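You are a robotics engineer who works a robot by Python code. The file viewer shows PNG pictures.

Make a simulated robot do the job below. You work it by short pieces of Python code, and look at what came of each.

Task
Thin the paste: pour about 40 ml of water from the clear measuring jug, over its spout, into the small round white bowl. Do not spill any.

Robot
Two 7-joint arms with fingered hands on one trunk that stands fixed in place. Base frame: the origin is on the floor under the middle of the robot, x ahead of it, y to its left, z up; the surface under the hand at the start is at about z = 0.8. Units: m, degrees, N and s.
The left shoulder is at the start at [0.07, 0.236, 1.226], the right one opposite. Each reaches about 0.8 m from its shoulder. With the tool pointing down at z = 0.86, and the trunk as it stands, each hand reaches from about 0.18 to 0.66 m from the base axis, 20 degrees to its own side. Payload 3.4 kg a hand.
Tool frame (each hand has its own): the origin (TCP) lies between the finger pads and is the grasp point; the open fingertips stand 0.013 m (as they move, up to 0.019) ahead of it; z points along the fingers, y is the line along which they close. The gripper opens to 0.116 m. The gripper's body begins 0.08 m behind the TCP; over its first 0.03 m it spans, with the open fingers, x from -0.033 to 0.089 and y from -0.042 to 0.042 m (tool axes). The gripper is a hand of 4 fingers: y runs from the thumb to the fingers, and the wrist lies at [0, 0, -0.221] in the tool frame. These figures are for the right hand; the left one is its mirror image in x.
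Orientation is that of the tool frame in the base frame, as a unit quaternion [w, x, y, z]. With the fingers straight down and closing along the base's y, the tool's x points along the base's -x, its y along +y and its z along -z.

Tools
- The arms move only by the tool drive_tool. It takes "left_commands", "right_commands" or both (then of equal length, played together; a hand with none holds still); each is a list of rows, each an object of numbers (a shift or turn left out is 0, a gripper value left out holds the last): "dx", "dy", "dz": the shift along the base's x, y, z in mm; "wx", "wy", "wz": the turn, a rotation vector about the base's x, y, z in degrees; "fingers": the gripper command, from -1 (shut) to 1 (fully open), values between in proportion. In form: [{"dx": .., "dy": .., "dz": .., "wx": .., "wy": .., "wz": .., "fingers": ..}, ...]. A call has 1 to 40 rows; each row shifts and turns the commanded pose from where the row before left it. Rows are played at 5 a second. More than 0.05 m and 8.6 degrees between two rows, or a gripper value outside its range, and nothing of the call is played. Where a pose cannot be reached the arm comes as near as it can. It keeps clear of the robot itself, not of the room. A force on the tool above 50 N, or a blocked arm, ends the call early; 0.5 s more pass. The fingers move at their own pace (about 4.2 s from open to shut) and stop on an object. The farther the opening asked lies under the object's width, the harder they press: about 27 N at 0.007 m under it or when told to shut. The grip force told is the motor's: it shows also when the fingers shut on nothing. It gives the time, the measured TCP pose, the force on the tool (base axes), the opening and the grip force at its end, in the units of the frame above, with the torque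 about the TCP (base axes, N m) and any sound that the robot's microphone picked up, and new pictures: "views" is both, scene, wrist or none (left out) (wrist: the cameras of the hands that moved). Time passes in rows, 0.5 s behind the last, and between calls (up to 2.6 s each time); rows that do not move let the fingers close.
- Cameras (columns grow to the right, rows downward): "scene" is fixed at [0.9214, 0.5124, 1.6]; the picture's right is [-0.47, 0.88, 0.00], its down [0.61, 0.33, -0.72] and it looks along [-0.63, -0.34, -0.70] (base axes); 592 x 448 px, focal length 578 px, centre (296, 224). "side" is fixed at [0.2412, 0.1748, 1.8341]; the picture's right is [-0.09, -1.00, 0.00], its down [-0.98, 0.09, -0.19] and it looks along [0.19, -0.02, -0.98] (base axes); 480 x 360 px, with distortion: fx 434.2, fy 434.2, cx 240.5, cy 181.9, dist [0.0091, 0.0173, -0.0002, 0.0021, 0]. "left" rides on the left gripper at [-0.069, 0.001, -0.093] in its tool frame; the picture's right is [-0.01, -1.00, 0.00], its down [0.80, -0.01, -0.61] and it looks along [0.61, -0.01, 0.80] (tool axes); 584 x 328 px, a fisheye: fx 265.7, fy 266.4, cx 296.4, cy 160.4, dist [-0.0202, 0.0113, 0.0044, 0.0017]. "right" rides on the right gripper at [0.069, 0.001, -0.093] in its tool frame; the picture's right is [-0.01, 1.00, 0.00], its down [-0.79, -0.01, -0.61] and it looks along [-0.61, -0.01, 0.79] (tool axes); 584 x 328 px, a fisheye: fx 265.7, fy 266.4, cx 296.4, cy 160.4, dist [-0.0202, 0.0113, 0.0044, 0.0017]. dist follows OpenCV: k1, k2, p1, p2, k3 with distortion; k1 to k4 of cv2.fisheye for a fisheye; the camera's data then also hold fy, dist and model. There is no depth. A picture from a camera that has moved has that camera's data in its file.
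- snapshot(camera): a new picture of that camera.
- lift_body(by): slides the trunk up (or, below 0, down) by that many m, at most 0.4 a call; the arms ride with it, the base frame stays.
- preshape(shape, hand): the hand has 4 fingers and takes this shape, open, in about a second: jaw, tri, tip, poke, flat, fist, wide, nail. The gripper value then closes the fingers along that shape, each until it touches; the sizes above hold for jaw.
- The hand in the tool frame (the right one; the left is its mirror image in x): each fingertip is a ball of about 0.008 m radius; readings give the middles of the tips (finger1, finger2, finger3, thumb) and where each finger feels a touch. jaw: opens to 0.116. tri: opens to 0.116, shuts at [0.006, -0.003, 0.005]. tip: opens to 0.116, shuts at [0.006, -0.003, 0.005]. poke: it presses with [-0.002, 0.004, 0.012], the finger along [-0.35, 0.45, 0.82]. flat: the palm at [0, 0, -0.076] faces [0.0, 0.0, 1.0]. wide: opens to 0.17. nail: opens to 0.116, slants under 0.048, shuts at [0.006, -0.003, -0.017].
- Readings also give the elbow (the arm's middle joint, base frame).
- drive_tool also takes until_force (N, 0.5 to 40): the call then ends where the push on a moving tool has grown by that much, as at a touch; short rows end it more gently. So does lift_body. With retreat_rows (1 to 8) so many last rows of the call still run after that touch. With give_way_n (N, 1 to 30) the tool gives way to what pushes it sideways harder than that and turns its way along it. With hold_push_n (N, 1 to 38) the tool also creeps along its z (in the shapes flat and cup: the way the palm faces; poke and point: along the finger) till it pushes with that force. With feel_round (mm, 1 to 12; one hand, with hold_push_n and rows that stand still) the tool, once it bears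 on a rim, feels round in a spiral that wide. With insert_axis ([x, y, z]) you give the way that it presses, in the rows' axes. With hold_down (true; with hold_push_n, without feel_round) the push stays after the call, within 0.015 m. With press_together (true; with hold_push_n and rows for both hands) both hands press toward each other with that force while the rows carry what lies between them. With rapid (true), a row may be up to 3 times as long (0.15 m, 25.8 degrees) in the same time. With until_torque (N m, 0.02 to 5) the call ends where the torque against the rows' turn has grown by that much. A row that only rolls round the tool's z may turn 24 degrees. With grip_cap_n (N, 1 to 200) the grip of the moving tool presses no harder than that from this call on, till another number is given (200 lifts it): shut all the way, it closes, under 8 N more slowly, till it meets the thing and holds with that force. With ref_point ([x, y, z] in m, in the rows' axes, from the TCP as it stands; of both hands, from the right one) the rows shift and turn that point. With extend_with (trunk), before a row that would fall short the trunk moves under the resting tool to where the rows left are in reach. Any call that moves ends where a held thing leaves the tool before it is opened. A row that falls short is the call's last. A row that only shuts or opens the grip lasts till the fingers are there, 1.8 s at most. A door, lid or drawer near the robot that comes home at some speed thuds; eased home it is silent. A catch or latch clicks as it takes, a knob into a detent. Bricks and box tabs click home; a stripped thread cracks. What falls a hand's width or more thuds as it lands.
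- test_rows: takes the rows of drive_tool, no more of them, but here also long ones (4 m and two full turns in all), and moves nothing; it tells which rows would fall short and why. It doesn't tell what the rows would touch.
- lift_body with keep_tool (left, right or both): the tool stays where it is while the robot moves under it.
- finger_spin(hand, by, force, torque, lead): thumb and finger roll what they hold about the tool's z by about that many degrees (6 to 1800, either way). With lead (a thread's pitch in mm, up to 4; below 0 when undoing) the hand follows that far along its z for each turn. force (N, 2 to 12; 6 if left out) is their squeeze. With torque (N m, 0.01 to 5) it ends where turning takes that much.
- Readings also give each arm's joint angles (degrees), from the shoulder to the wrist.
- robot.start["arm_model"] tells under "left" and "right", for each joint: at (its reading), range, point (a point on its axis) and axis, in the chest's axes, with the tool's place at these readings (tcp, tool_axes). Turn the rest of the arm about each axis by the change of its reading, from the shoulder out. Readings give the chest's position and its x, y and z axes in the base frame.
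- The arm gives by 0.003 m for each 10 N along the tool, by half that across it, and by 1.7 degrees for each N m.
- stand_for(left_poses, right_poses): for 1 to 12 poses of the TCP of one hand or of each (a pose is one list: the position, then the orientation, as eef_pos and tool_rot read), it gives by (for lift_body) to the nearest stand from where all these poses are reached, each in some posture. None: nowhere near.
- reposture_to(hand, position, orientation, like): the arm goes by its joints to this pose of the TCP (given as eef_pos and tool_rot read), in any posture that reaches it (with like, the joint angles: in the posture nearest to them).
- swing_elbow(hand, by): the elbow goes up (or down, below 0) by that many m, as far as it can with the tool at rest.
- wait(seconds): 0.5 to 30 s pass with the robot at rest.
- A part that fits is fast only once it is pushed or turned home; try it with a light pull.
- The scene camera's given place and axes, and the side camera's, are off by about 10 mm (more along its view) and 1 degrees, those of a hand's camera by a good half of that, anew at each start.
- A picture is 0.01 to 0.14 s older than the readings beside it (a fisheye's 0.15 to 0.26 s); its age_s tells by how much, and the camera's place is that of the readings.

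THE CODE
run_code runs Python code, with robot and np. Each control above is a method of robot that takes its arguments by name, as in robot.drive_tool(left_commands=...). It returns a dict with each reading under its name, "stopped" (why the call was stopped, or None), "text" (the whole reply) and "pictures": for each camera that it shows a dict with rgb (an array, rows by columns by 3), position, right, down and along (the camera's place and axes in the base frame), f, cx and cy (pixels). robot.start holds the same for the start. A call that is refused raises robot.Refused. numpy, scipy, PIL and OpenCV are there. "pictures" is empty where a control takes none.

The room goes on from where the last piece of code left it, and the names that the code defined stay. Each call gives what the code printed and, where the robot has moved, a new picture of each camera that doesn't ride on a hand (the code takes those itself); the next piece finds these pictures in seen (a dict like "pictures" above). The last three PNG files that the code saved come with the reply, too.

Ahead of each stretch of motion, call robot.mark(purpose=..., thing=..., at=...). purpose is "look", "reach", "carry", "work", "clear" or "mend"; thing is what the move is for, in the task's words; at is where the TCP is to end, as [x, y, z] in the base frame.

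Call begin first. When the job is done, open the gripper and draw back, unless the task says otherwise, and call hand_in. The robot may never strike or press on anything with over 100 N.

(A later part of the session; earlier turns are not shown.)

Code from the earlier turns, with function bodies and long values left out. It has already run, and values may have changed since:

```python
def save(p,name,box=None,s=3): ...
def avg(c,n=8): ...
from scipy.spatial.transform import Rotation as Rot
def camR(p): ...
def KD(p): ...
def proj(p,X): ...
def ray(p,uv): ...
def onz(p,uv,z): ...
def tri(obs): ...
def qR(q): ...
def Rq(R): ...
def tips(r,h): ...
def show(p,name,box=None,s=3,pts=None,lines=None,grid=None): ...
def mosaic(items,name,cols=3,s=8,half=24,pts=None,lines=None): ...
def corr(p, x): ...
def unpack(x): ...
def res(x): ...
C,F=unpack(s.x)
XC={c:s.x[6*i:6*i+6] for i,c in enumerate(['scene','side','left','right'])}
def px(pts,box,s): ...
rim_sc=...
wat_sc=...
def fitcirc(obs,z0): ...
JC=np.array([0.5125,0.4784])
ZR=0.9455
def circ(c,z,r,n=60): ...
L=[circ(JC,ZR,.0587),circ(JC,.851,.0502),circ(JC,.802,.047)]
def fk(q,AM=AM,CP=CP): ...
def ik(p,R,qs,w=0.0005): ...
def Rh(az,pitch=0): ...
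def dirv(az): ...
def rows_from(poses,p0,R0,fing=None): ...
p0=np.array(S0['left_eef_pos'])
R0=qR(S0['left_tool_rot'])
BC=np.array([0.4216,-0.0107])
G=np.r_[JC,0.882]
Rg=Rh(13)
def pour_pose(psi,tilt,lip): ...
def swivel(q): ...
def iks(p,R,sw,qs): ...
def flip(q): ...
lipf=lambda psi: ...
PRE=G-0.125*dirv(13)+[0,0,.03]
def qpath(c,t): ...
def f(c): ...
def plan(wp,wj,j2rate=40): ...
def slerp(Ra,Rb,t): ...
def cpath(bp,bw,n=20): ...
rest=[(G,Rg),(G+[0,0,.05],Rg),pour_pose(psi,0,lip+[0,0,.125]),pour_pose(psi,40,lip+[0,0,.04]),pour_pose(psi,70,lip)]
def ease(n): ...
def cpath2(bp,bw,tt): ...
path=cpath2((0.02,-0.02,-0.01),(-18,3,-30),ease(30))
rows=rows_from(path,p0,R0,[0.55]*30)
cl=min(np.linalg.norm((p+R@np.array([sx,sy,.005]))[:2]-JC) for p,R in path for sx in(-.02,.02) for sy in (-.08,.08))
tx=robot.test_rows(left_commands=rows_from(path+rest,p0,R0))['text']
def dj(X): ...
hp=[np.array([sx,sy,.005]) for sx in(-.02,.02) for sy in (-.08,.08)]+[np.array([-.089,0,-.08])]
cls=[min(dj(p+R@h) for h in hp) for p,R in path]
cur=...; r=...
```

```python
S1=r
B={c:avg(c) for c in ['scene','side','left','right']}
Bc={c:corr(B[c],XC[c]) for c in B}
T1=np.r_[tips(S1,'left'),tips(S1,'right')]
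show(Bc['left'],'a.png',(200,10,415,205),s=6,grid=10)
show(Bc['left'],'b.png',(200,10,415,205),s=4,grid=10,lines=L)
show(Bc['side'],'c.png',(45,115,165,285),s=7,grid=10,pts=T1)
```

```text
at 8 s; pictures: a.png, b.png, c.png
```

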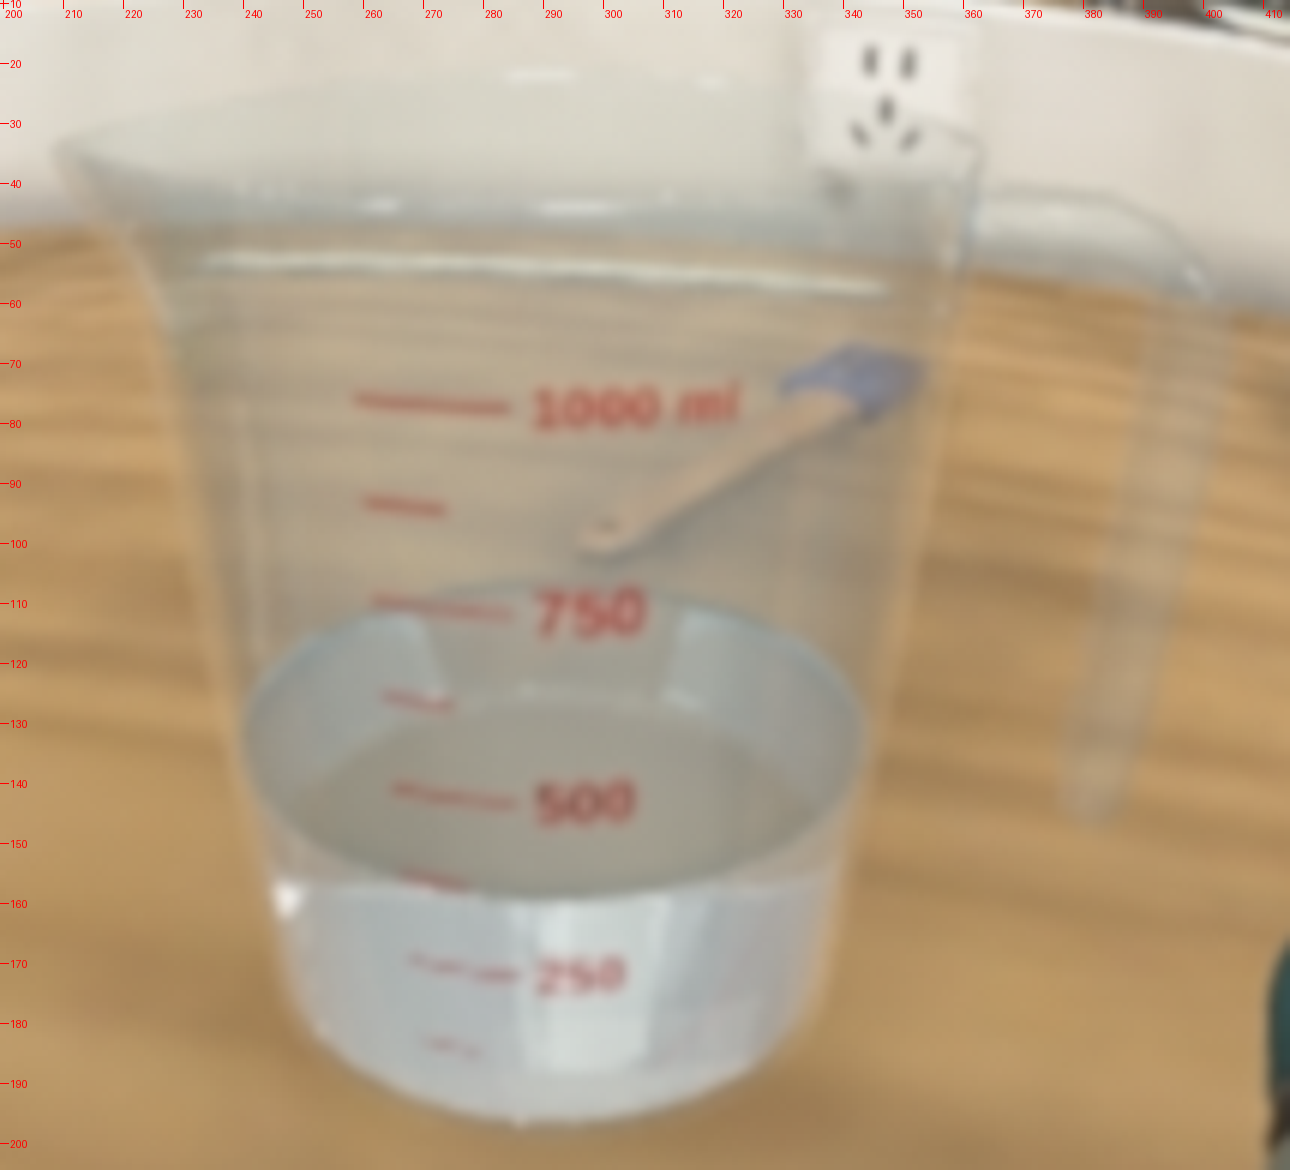

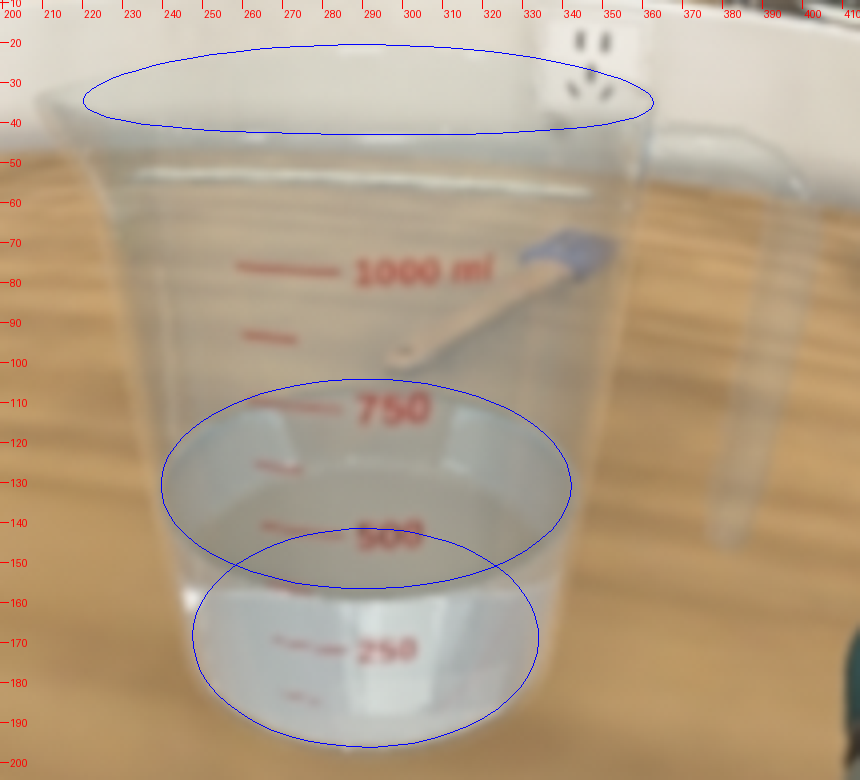

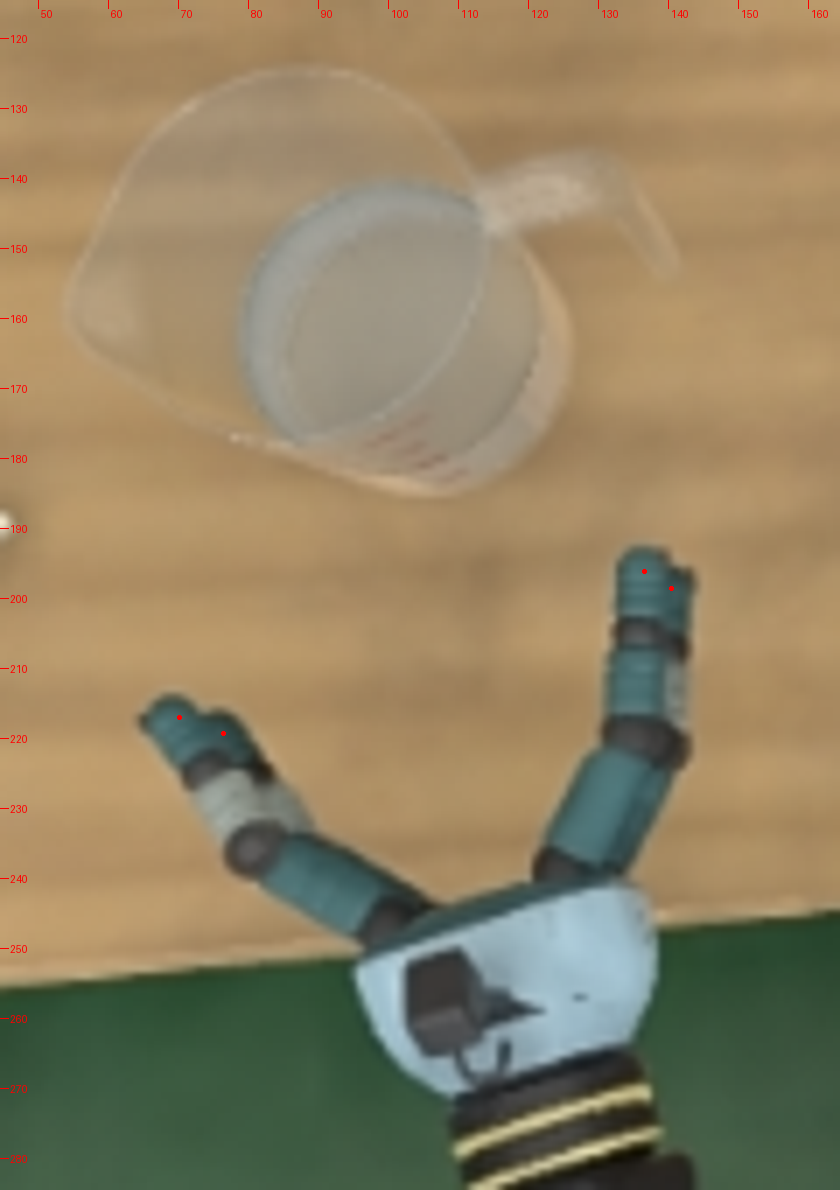

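```python
p1=np.array(S1['left_eef_pos']); R1=qR(S1['left_tool_rot'])
fj=px([(390,925),(252,850),(207,768),(175,717),(560,868),(630,737),(637,632),(642,571),(490,905)],(45,115),7)
print((onz(Bc['side'],fj,0.931)-p1)@R1)
rs=px([(300,68),(380,88),(440,135),(478,200),(486,260),(465,335),(410,405),(330,438),(240,438),(200,97),(150,140)],(45,115),7)
rl=px([(545,76),(710,81),(980,155),(940,125),(575,208),(380,205),(800,198)],(200,10),6)
print('rim',fitcirc([(C['sc'],rim_sc),(Bc['side'],rs),(Bc['left'],rl)],.95))
wl=px([(560,580),(700,597),(800,645),(862,735),(830,815),(720,880),(560,902),(400,880),(290,825),(243,740),(290,660),(400,603)],(200,10),6)
ws=px([(390,181),(300,215),(250,280),(241,340),(265,415),(540,330),(520,400),(490,440)],(45,115),7)
print('water',fitcirc([(C['sc'],wat_sc),(Bc['side'],ws),(Bc['left'],wl)],.85))
def onplane(p,uv,P0,n):
    d=ray(p,uv); t=((P0-p['position'])@n)/(d@n); return p['position']+d*t[:,None]
J3=np.r_[JC,0]
prof=px([(53,150),(100,215),(140,280),(165,350),(190,500),(225,720),(255,880),(280,985),(985,155),(955,330),(915,540),(875,760),(835,960),(1150,310),(1230,335),(1110,540),(1185,550),(1062,800),(1125,810),(1050,190),(1050,262)],(200,10),6)
X=onplane(Bc['left'],prof,J3,dirv(13)); print(np.c_[(X-J3)@dirv(103),X[:,2]])
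mk=px([(508,409),(444,511),(513,615),(454,706),(516,803),(470,888),(518,976),(480,1052),(560,902),(560,1126)],(200,10),6)
def oncone(p,uv,rf):
    out=[]
    for d in ray(p,uv):
        t=np.linspace(0,.3,6001); Xs=p['position']+t[:,None]*d
        i=np.argmax(np.linalg.norm(Xs[:,:2]-JC,axis=1)<rf(Xs[:,2])); out.append(Xs[i])
    return np.array(out)
print(oncone(Bc['left'],mk,lambda z:0.0495+(z-.802)*.0095/.143))
X=onz(Bc['side'],px([(120,190),(95,240),(72,285),(68,310),(75,340),(110,375),(170,410)],(45,115),7),ZR)[:,:2]-JC
print(np.c_[np.degrees(np.arctan2(X[:,1],X[:,0])),np.linalg.norm(X,axis=1)])
```

```text
[[-0.0187  0.0274 -0.08  ]
 [-0.0187  0.061  -0.0454]
 [-0.0188  0.0679 -0.0172]
 [-0.0188  0.0733  0.0008]
 [-0.0187 -0.0253 -0.0795]
 [-0.0187 -0.0559 -0.0481]
 [-0.0188 -0.0665 -0.0179]
 [-0.0188 -0.0731 -0.0003]
 [-0.0187 -0.0025 -0.0836]]
rim (array([0.5124, 0.478 , 0.9445, 0.0585]), array([-0.5,  0.7,  0.2, -0.2,  0.7,  0.2,  0.3, -0.9, -0.2, -0.4,  0.7,  0.9,  0.6,  0.3,  0.6, -0. ,  0.8, -0.9, -1.8, -0.7,  0.4,  1.1,  2.7,
        1.4,  1.1,  1.1,  0.8, -4.2, -0.1,  0.2,  2. , -1.9, -1.3, -3.7]))
water (array([0.5127, 0.4777, 0.8483, 0.051 ]), array([ 0.6,  0.8,  0.4,  0. , -1.2, -0.6,  0.8,  0.4, -1. , -0.8, -0.4, -0.3, -0.2,  0.6,  1.2,  0.6,  0.9, -1.5,  0. ,  1.6, -0.2,  0.9, -0.1,
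       -0.3, -0.2,  0.3, -0.1, -0.3, -0.3, -0.1, -0.9, -0.9]))
[[ 0.0716  0.9441]
 [ 0.0654  0.9336]
 [ 0.0602  0.9231]
 [ 0.0573  0.9119]
 [ 0.0557  0.8872]
 [ 0.0541  0.8473]
 [ 0.0524  0.8143]
 [ 0.0504  0.7899]
 [-0.0614  0.9431]
 [-0.0596  0.916 ]
 [-0.0571  0.8811]
 [-0.0551  0.8402]
 [-0.0529  0.7967]
 [-0.0898  0.9218]
 [-0.1037  0.9193]
 [-0.0894  0.8829]
 [-0.1029  0.8821]
 [-0.09    0.8328]
 [-0.1025  0.831 ]
 [-0.0716  0.9388]
 [-0.0729  0.9278]]
[[0.4557 0.4697 0.9214]
 [0.456  0.4775 0.9081]
 [0.4575 0.4698 0.8947]
 [0.4578 0.4776 0.8809]
 [0.4594 0.4701 0.8665]
 [0.4598 0.4769 0.8513]
 [0.4613 0.4707 0.8357]
 [0.4619 0.4769 0.8192]
 [0.4617 0.4647 0.8497]
 [0.4647 0.4652 0.8034]]
[[ 65.2044   0.0577]
 [ 81.5788   0.0608]
 [ 94.0334   0.0675]
 [100.3523   0.0698]
 [108.4082   0.0702]
 [121.2569   0.0656]
 [140.6914   0.0602]]
at 8 s; pictures: none, as the robot has not moved
```

```python
JC=np.array([0.5126,0.4778]); ZR=0.9445
G=np.r_[JC,0.880]-0.002*dirv(13)
def brief(r):
    print('\n'.join(l for l in r['text'].split('\n') if not l.startswith(('right_','trunk','chest axes'))), '| stopped:',r['stopped'])
sm=lambda u:(lambda v:v*v*(3-2*v))(np.clip(u,0,1))
path=[]
for t in ease(12):
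    p=cur[0]+(G-cur[0])*t; p[2]=cur[0][2]+(G[2]-cur[0][2])*sm(t/0.65); path.append((p,Rg))
rows=rows_from(path,*cur,[0.52]*12)+[{'dx':0}]*6
robot.mark(purpose='reach',thing='clear measuring jug',at=[float(v) for v in G])
r=robot.drive_tool(left_commands=rows,views='wrist'); brief(r); cur=path[-1]; S2=r
L=[circ(JC,ZR,.0585),circ(JC,.8485,.051),circ(JC,.801,.049)]
def snap(c,n=4): return corr(avg(c,n),XC[c])
D={c:snap(c) for c in ['scene','side','left']}
show(D['left'],'a.png',s=2,lines=L)
show(D['side'],'b.png',(45,110,165,240),s=7,grid=10,pts=tips(r,'left'))
```

```text
t: 11.7
left_eef_pos: [0.5097, 0.4769, 0.8802]
left_tool_rot: [0.704, -0.081, 0.701, 0.079]
left_ft_force: [0.5, 0.3, -0.5]
left_mean force: [-0.23, 0.22, -0.33]
left_wrist_torque: [0.0, 0.01, 0.03]
left_gripper_width: 0.1281
left_finger_force: 0.1
left_shape: wide
left_fingertips: [[-0.0193, 0.0731, 0.0011], [0.0188, 0.0719, 0.001], [0.0187, -0.0724, 0.0011], [-0.019, -0.0726, 0.0007]]
left_touch: [[-0.0194, 0.0634, -0.002], -, -, -]
left_joint angles: [53.2, 70.7, -115.5, 89.4, 119.7, 69.7, 66.4]
left_elbow: [0.1567, 0.485, 1.1457]
left joints allow a turn about the tool's z of: [240.0, -100.0]
chest position: [0.0037, 0.0019, 1.2264] | stopped: None
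at 12 s; pictures: scene, side, a.png, b.png
```

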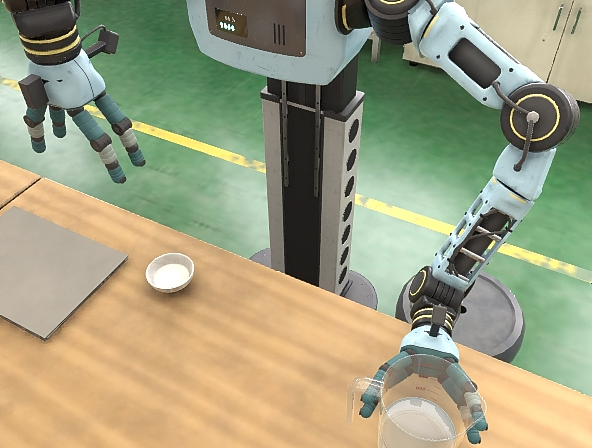

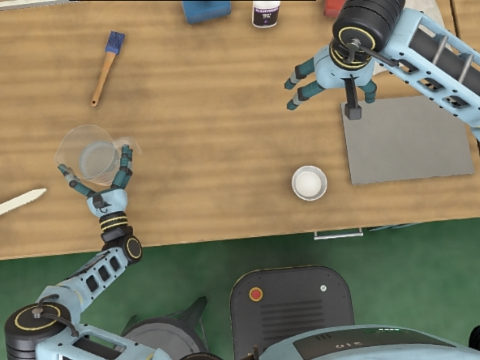

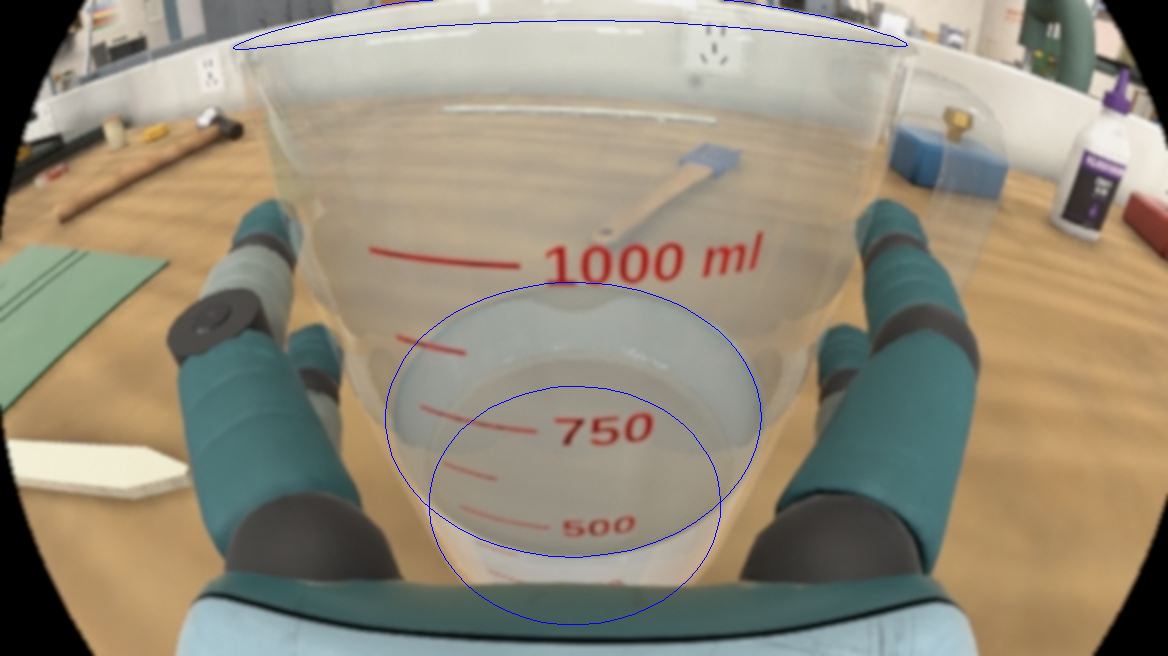

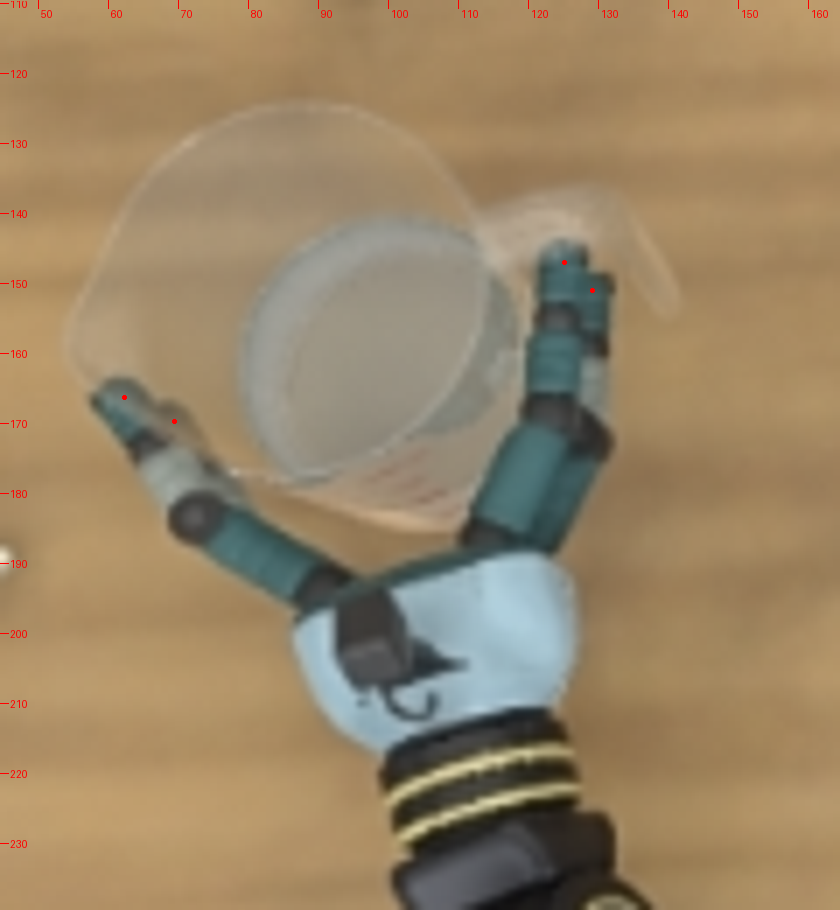

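```python
G2=G+0.003*dirv(103)+0.004*dirv(13)
path=[(G+0.002*dirv(103)+0.002*dirv(13),Rg),(G2,Rg)]
rows=rows_from(path,*cur,[0.52,0.45])+[{'fingers':-1}]
r=robot.drive_tool(left_commands=rows,grip_cap_n=24); brief(r); cur=path[-1]; S3=r
D3={c:snap(c,8) for c in ['scene','side','left']}
show(D3['left'],'a.png',s=2,lines=L)
show(D3['side'],'b.png',(45,110,165,240),s=7,grid=10,pts=tips(r,'left'),lines=L[:1])
```

```text
t: 13.1
left_eef_pos: [0.5137, 0.4805, 0.8809]
left_tool_rot: [0.704, -0.08, 0.701, 0.079]
left_ft_force: [0.5, -0.8, 0.4]
left_wrist_torque: [0.01, -0.07, 0.04]
left_gripper_width: 0.1115
left_finger_force: 24.2
left_shape: wide
left_fingertips: [[-0.0198, 0.07, 0.0017], [0.0191, 0.0647, 0.0039], [0.0187, -0.0605, 0.0052], [-0.0185, -0.0618, 0.0046]]
left_touch: [[-0.0193, 0.0643, -0.0008], [0.0177, 0.0578, -0.0031], [0.0175, -0.054, -0.0001], [-0.0198, -0.057, 0.0001]]
left_joint angles: [53.2, 70.4, -115.3, 88.2, 119.5, 69.2, 67.1]
left_elbow: [0.1565, 0.4836, 1.1457]
left joints allow a turn about the tool's z of: [240.0, -100.0]
chest position: [0.0038, 0.0017, 1.2263] | stopped: None
at 13 s; pictures: scene, side, a.png, b.png
```

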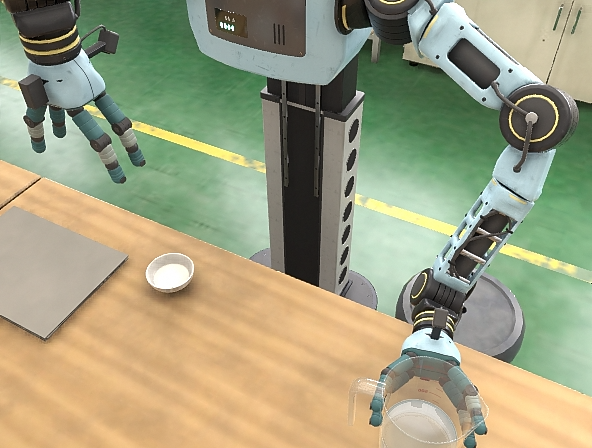

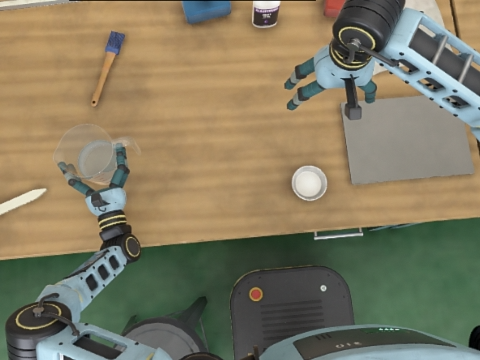

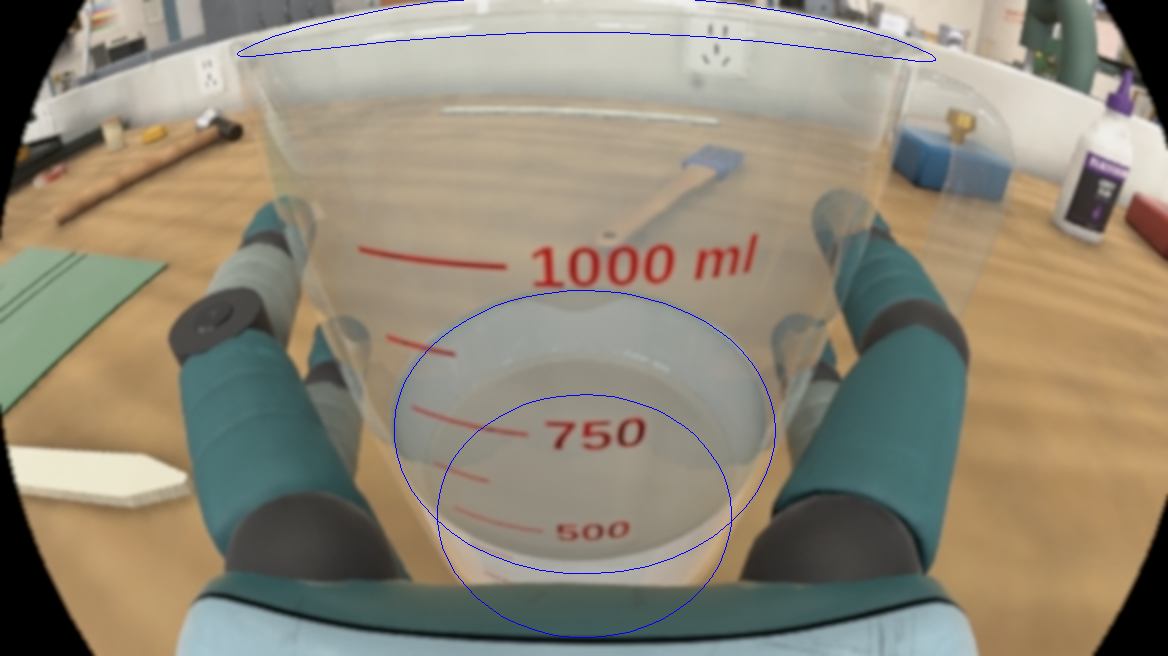

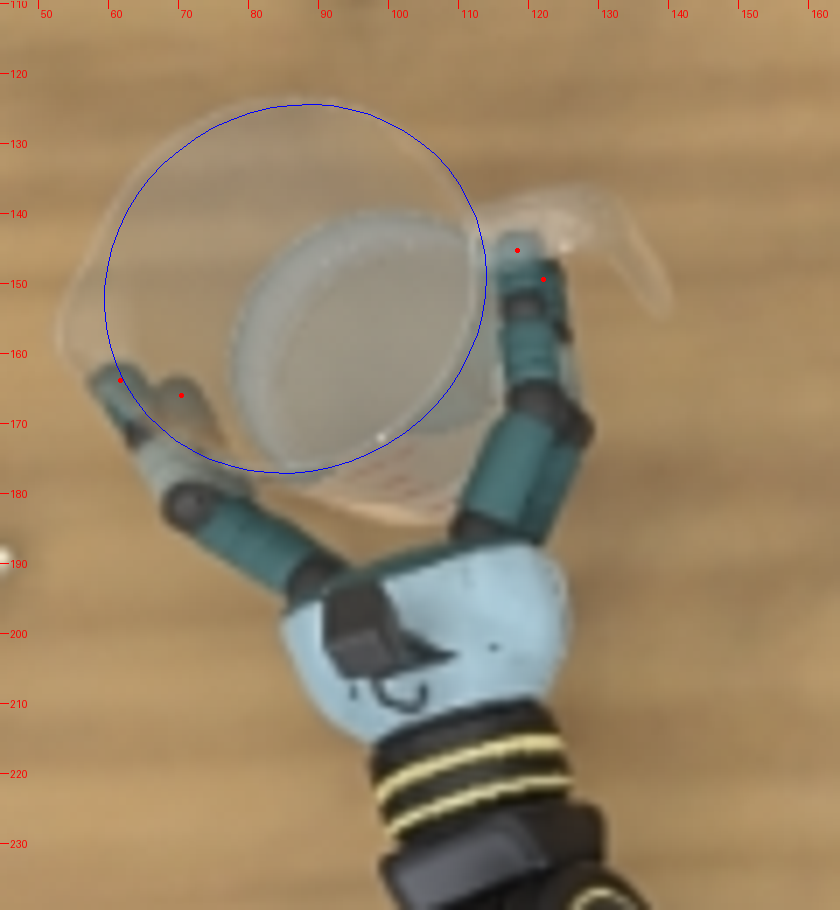

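```python
psi=25
UP=pour_pose(psi,0,lipf(psi)+[0,0,.115])
robot.mark(purpose='carry',thing='clear measuring jug',at=[float(v) for v in UP[0]])
path=[(G2+np.array([0,0,0.04])*t,Rg) for t in ease(7)]
r=robot.drive_tool(left_commands=rows_from(path,*cur)+[{'dx':0}]*5); brief(r); cur=path[-1]; S4=r
D4={c:snap(c,8) for c in ['scene','side','left','right']}
show(D4['left'],'a.png',s=2)
show(D4['side'],'b.png',(35,105,165,240),s=7,grid=10,pts=tips(r,'left'))
show(D4['scene'],'c.png',(340,320,510,448),s=7,grid=10,pts=tips(r,'left'))
```

```text
t: 15.6
left_eef_pos: [0.5135, 0.4817, 0.9213]
left_tool_rot: [0.703, -0.081, 0.702, 0.08]
left_ft_force: [-0.7, 0.9, -4.9]
left_mean force: [-0.13, -0.03, -5.0]
left_wrist_torque: [0.02, 0.03, -0.03]
left_gripper_width: 0.1115
left_finger_force: 23.8
left_shape: wide
left_fingertips: [[-0.0198, 0.07, 0.0017], [0.0191, 0.0647, 0.0039], [0.0187, -0.0605, 0.0052], [-0.0185, -0.0618, 0.0046]]
left_touch: [[-0.0188, 0.0639, -0.0007], [0.018, 0.0582, -0.0029], [0.0175, -0.0538, 0.0003], [-0.0193, -0.0566, 0.0002]]
left_joint angles: [56.5, 78.1, -112.9, 97.4, 119.4, 65.0, 62.2]
left_elbow: [0.1345, 0.4984, 1.1702]
left joints allow a turn about the tool's z of: [240.0, -110.0]
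chest position: [0.0046, 0.0025, 1.2265] | stopped: None
at 16 s; pictures: scene, side, a.png, b.png, c.png
```

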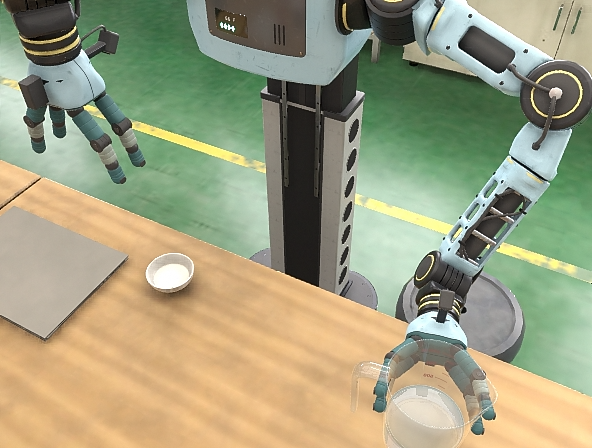

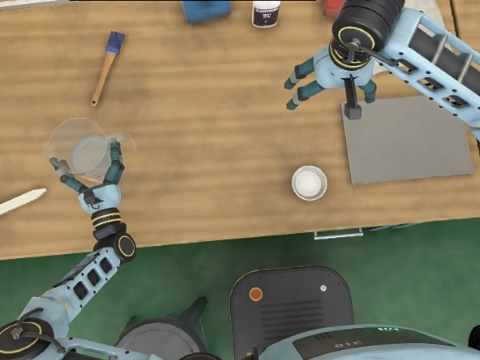

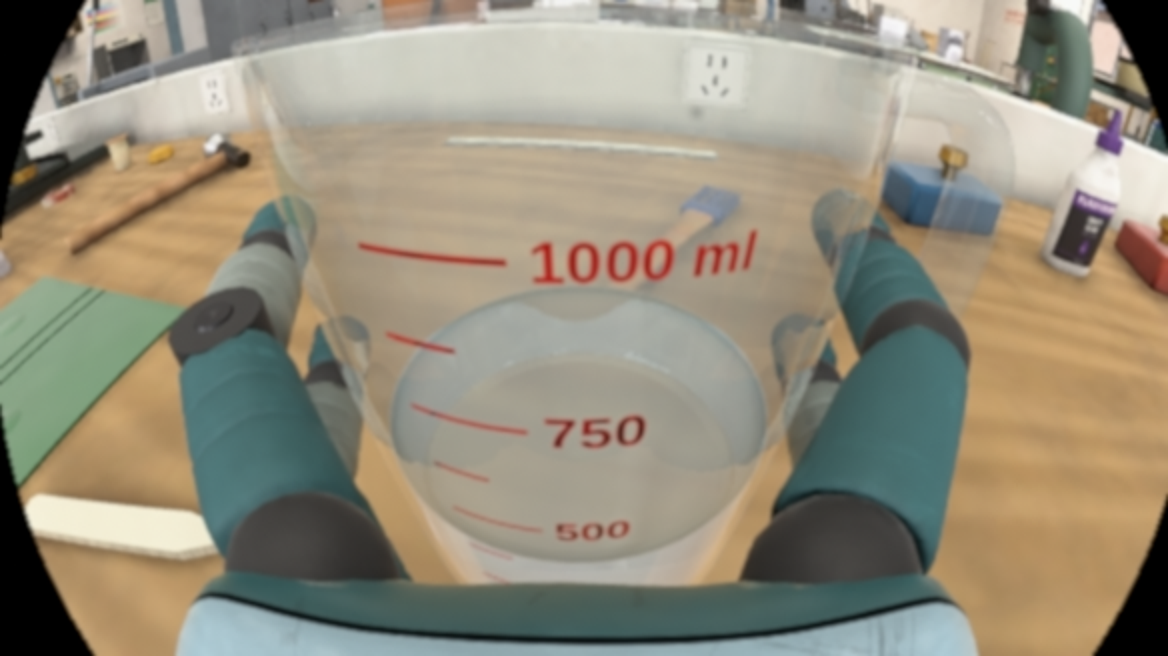

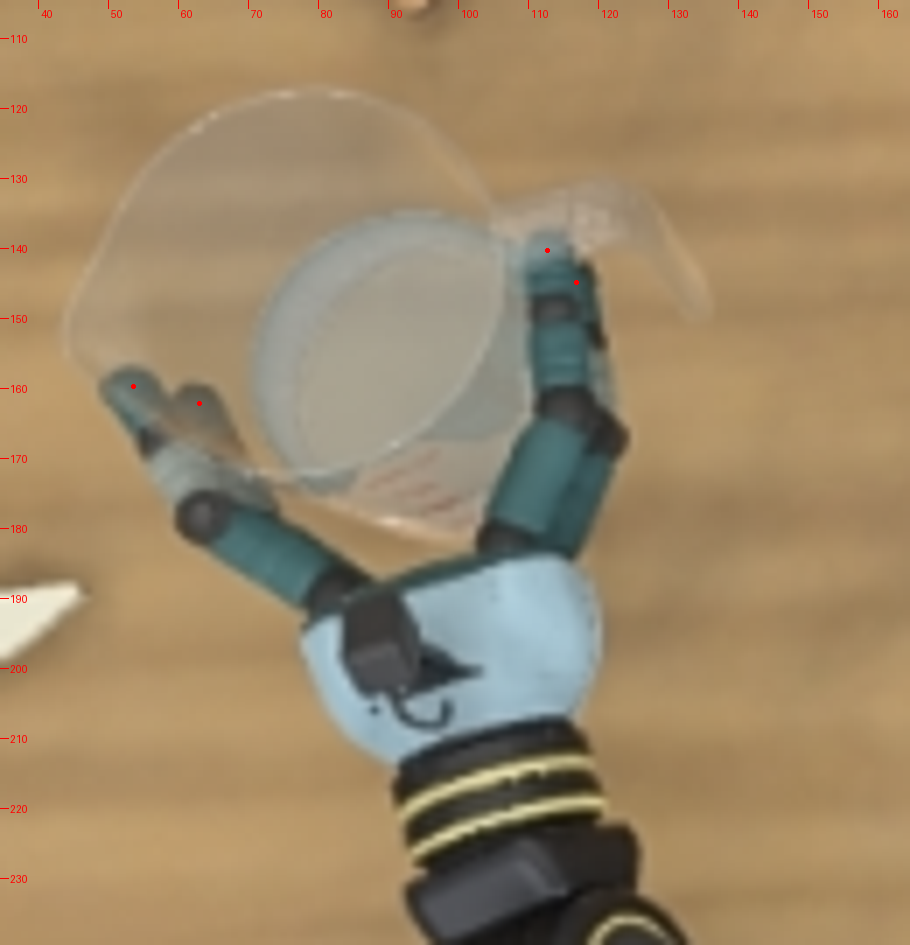

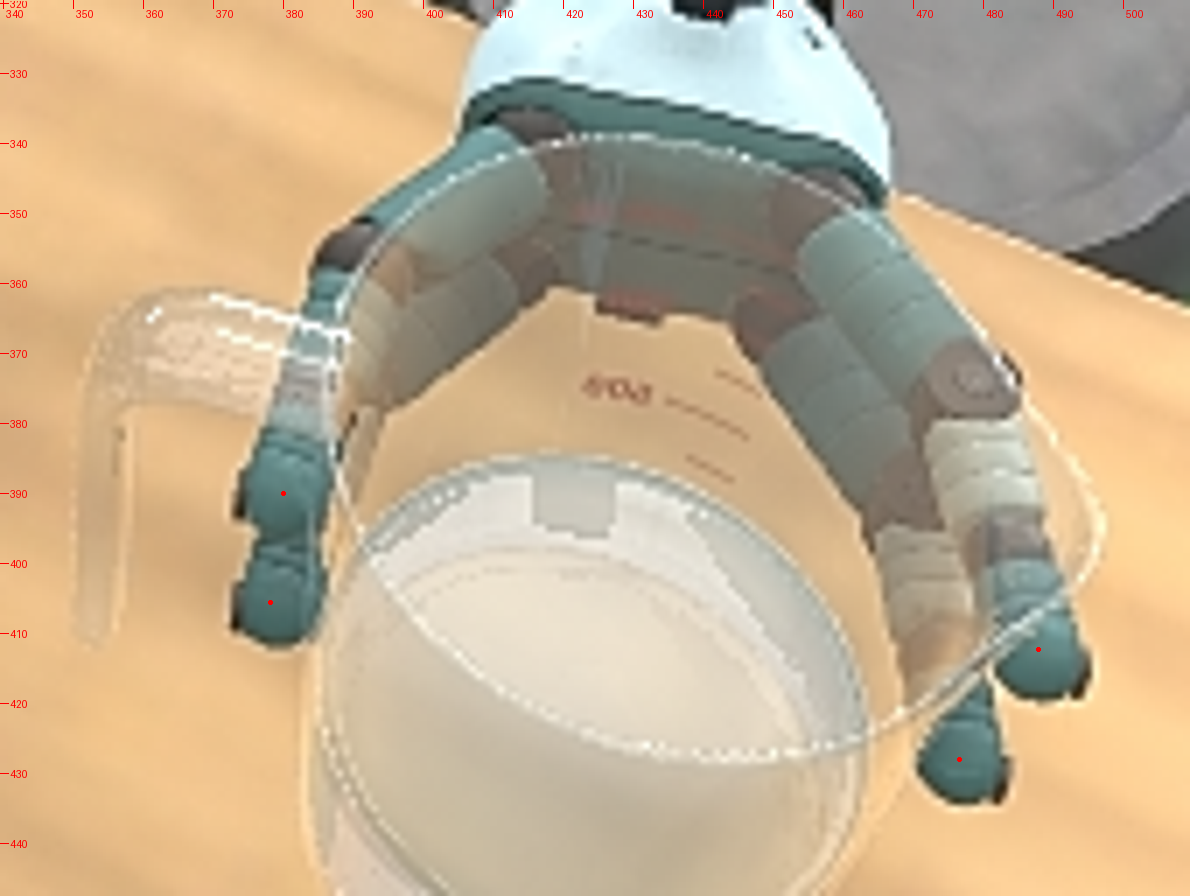

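```python
p4=np.array(S4['left_eef_pos']); R4=qR(S4['left_tool_rot'])
rs=px([(310,89),(400,112),(465,170),(500,240),(503,300),(480,365),(420,430),(340,467),(265,472),(200,125),(140,185)],(35,105),7)
rc=px([(620,136),(520,153),(440,188),(375,245),(340,310),(331,400),(345,500),(410,612),(520,700),(650,747),(780,758),(740,158),(830,195)],(340,320),7)
x,e=fitcirc([(D4['scene'],rc),(D4['side'],rs)],.98); print(x,e,(x[:3]-p4)@R4)
for c,uv in (('scene',px([(1050,425),(1085,480),(1103,525),(1095,560),(1065,595),(1020,632)],(340,320),7)),('side',px([(100,245),(75,295),(65,335),(72,362),(98,385)],(35,105),7))):
    print((onz(D4[c],uv,x[2])-p4)@R4)
# volume model: jug frame, u toward the spout, h above inner bottom (0.802)
Hh=ZR-0.802
def rin(h,phi):
    return 0.0478+0.0089*h/Hh+0.0125*np.clip((h-(Hh-0.032))/0.032,0,1)**2*np.exp(-(phi/np.radians(17))**2)
g=0.001
U,V,Hg=np.meshgrid(np.arange(-.06,.072,g)+g/2,np.arange(-.06,.06,g)+g/2,np.arange(0,Hh,g)+g/2,indexing='ij')
m=np.hypot(U,V)<rin(Hg,np.arctan2(V,U)); VX=np.c_[U[m],V[m],Hg[m]]; del U,V,Hg
def vol_below(n,d): return np.clip((d-VX@n)/g+.5,0,1).sum()*g**3*1e6
for z,v in [(0.9214,1000),(.8947,750),(.8665,500),(.8513,375),(.8357,250),(.8192,125),(.849,0)]: print(v,round(vol_below(np.array([0,0,1.]),z-.802)))
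lipj=np.array([rin(Hh,0),0,Hh])
for th in range(48,64):
    n=np.array([-np.sin(np.radians(th)),0,np.cos(np.radians(th))]); print(th,round(vol_below(n,lipj@n)),round(vol_below(n,lipj@n+.001)),end=' | ')
```

```text
[0.5151 0.4826 0.9836 0.0588] [ 0.8  0.1  0.2  0.5  0.3 -0.8  0.2  0.8  0.6  0.   0.7  0.   0.3  0.5 -0.9 -1.9 -0.2  0.7  0.5 -0.3 -0.7 -0.7 -0.  -0.6] [-0.0623  0.0004  0.0018]
[[-0.0624  0.0621 -0.0152]
 [-0.0624  0.068  -0.006 ]
 [-0.0624  0.0711  0.0019]
 [-0.0624  0.0699  0.0088]
 [-0.0623  0.0652  0.0165]
 [-0.0623  0.0583  0.0252]]
[[-0.0623  0.0546  0.031 ]
 [-0.0623  0.0652  0.0184]
 [-0.0624  0.0708  0.0074]
 [-0.0624  0.0707 -0.0012]
 [-0.0624  0.0651 -0.0103]]
1000 998
750 749
500 503
375 377
250 253
125 126
0 358
48 531 544 | 49 508 522 | 50 485 499 | 51 462 475 | 52 438 451 | 53 414 427 | 54 390 403 | 55 366 379 | 56 343 356 | 57 320 333 | 58 298 310 | 59 277 288 | 60 256 267 | 61 235 246 | 62 216 226 | 63 197 207 |
at 16 s; pictures: none, as the robot has not moved
```

```python
lip_t=np.array([-0.0627,0.0712,0.003]); jc_t=np.array([0,0.0006,0.002]); ZT=0.802
pts_t=[]
for h in np.linspace(0,1,30):
    for a in np.linspace(-np.pi,np.pi,73):
        rr=0.050+0.0088*h+0.012*h*np.exp(-(a/np.radians(17))**2)
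        pts_t.append([0.080-h*0.1427,jc_t[1]+rr*np.cos(a),jc_t[2]+rr*np.sin(a),0])
for sx,ty in ((-.019,.070),(.019,.065)):
    ch=np.array([[sx,.026,-.08],[sx,ty-.012,-.046],[sx,ty-.005,-.016],[sx,ty,.003]])
    for i in range(3):
        for t in np.linspace(0,1,6): pts_t.append(np.r_[ch[i]+(ch[i+1]-ch[i])*t,0.011])
pts_t+= [[sx,sy,-.09,0] for sx in (-.033,.033) for sy in (-.045,.045)]+[[.06,0,-.11,.015],[0,0,-.221,.06],[0,0,-.16,.04]]
pts_t=np.array(pts_t)
def clear(p,R):
    X=p+pts_t[:,:3]@R.T
    dt=np.hypot(np.maximum(0,0.302-X[:,0]),np.maximum(0,X[:,2]-ZT))-pts_t[:,3]
    db=np.hypot(np.maximum(0,np.linalg.norm(X[:,:2]-BC,axis=1)-.044),np.maximum(0,X[:,2]-.831))-pts_t[:,3]
    return dt.min(),db.min()
psi=20
LIP=np.r_[BC,0.870]-0.008*dirv(psi)
for th in (45,50,53,55,58,62): print(th,np.round(clear(*pour_pose(psi,th,LIP)),4),pour_pose(psi,th,LIP)[0])
pe,Re=pour_pose(psi,50,LIP+[0,0,0.008])
N=40; path=[]
ss=lambda u:(lambda v:v-0.8*np.sin(2*np.pi*v)/(2*np.pi))(np.clip(u,0,1))
for i in range(1,N+1):
    a=ss(i/27); b=sm((i-19)/21); 
    az=103+(psi-103)*a; R=pour_pose(az,50*b,LIP)[1]
    p=cur[0]+(pe-cur[0])*a
    p[2]=cur[0][2]+0.014*sm(i/12)+(pe[2]-cur[0][2]-0.014)*sm((i-23)/17)
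    path.append((p,R))
print(np.round([clear(*w) for w in path],3).T)
rows=rows_from(path,*cur)
print(max(np.linalg.norm([r['wx'],r['wy'],r['wz']]) for r in rows),max(np.linalg.norm([r['dx'],r['dy'],r['dz']]) for r in rows))
print(robot.test_rows(left_commands=rows)['text'])
W=path[1::2]+[pour_pose(psi,66,LIP)]+path[::-1][::4]+[cur,(G2,Rg),(G2-.12*dirv(13),Rg)]
print(robot.test_rows(left_commands=rows_from(W,*cur))['text'])
```

```text
45 [ 0.     -0.0021] [ 0.3241 -0.043   0.876 ]
50 [0.     0.0008] [ 0.3249 -0.0427  0.8842]
53 [0.0017 0.0027] [ 0.3257 -0.0424  0.8891]
55 [0.0065 0.0039] [ 0.3264 -0.0422  0.8924]
58 [0.0137 0.0059] [ 0.3276 -0.0417  0.8972]
62 [0.0233 0.0088] [ 0.3296 -0.041   0.9034]
[[0.038 0.039 0.04  0.042 0.043 0.045 0.047 0.048 0.05  0.051 0.052 0.052 0.052 0.052 0.052 0.052 0.052 0.052 0.052 0.052 0.051 0.05  0.048 0.046
  0.043 0.039 0.035 0.031 0.027 0.022 0.018 0.015 0.011 0.008 0.006 0.004 0.002 0.001 0.001 0.001]
 [0.363 0.362 0.361 0.359 0.357 0.35  0.335 0.312 0.286 0.256 0.224 0.19  0.155 0.12  0.087 0.058 0.035 0.024 0.023 0.023 0.022 0.021 0.019 0.019
  0.021 0.026 0.031 0.034 0.035 0.031 0.026 0.021 0.017 0.015 0.015 0.016 0.015 0.012 0.01  0.009]]
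5.52778795359534 37.0899463865096
every row is in reach
left fingertips at the last pose, as now bent (base frame): [[0.38, -0.025, 0.852], [0.351, -0.038, 0.831], [0.276, -0.068, 0.927], [0.302, -0.057, 0.953]]
every row is in reach
left fingertips at the last pose, as now bent (base frame): [[0.382, 0.522, 0.9], [0.385, 0.518, 0.862], [0.415, 0.396, 0.862], [0.415, 0.394, 0.9]]
at 16 s; pictures: scene, side
```

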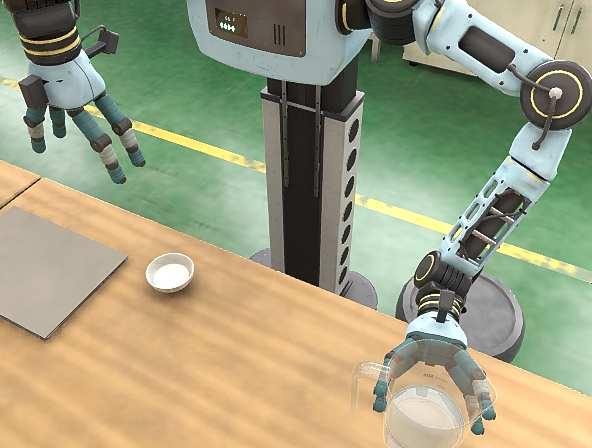

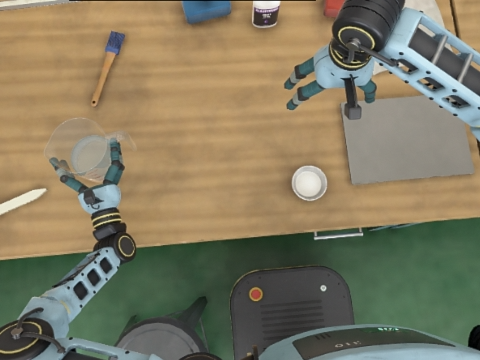

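```python
pe,Re=pour_pose(psi,50,LIP+[0,0,0.018])
path=[]
for i in range(1,N+1):
    a=ss(i/27); b=sm((i-19)/21); 
    az=103+(psi-103)*a; R=pour_pose(az,50*b,LIP)[1]
    p=cur[0]+(pe-cur[0])*a
    p[2]=cur[0][2]+0.014*sm(i/12)+(pe[2]-cur[0][2]-0.014)*sm((i-23)/17)
    path.append((p,R))
cl=np.min([clear(*w) for w in path],0); print(cl)
rows=rows_from(path,*cur); LIFT=cur
tx=robot.test_rows(left_commands=rows)['text']; print(tx)
if cl.min()>0.009 and tx.startswith('every'):
    robot.mark(purpose='carry',thing='clear measuring jug',at=[float(v) for v in pe])
    r=robot.drive_tool(left_commands=rows); brief(r); cur=path[-1]; S5=r
def state(r):
    p=np.array(r['left_eef_pos']); R=qR(r['left_tool_rot']); return p+R@lip_t, np.degrees(np.arctan2(-R[2,1],-R[2,0]))
print(state(r))
D5={c:snap(c,6) for c in ['scene','side','left']}
show(D5['left'],'a.png',s=2,pts=[state(r)[0]],lines=[circ(BC,.83,.043)])
show(D5['side'],'b.png',(230,150,380,290),s=6,grid=10,pts=[state(r)[0]])
show(D5['scene'],'c.png',(110,130,290,305),s=6,grid=10,pts=[state(r)[0]])
```

```text
[0.0104 0.0188]
every row is in reach
left fingertips at the last pose, as now bent (base frame): [[0.38, -0.025, 0.862], [0.351, -0.038, 0.841], [0.276, -0.068, 0.937], [0.302, -0.057, 0.963]]
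t: 23.8
left_eef_pos: [0.3249, -0.0442, 0.9027]
left_tool_rot: [0.355, 0.124, 0.697, -0.611]
left_ft_force: [0.0, -1.1, -5.1]
left_wrist_torque: [0.03, -0.08, -0.01]
left_gripper_width: 0.1114
left_finger_force: 23.8
left_shape: wide
left_fingertips: [[-0.0184, 0.0691, 0.0027], [0.0196, 0.0638, 0.004], [0.0183, -0.0603, 0.0044], [-0.0178, -0.0632, 0.0043]]
left_touch: [[-0.0187, 0.0643, -0.0013], [0.0182, 0.058, -0.0028], [0.018, -0.0548, -0.0001], [-0.0194, -0.0567, 0.0]]
left_joint angles: [59.4, 41.3, -125.5, 111.6, 78.4, 42.7, 108.0]
left_elbow: [0.2526, 0.3972, 1.0991]
left joints allow a turn about the tool's z of: [360.0, -60.0]
chest position: [0.0044, 0.0009, 1.2251] | stopped: None
(array([ 0.4141, -0.0148,  0.8889]), np.float64(49.75510032070991))
at 24 s; pictures: scene, side, a.png, b.png, c.png
```

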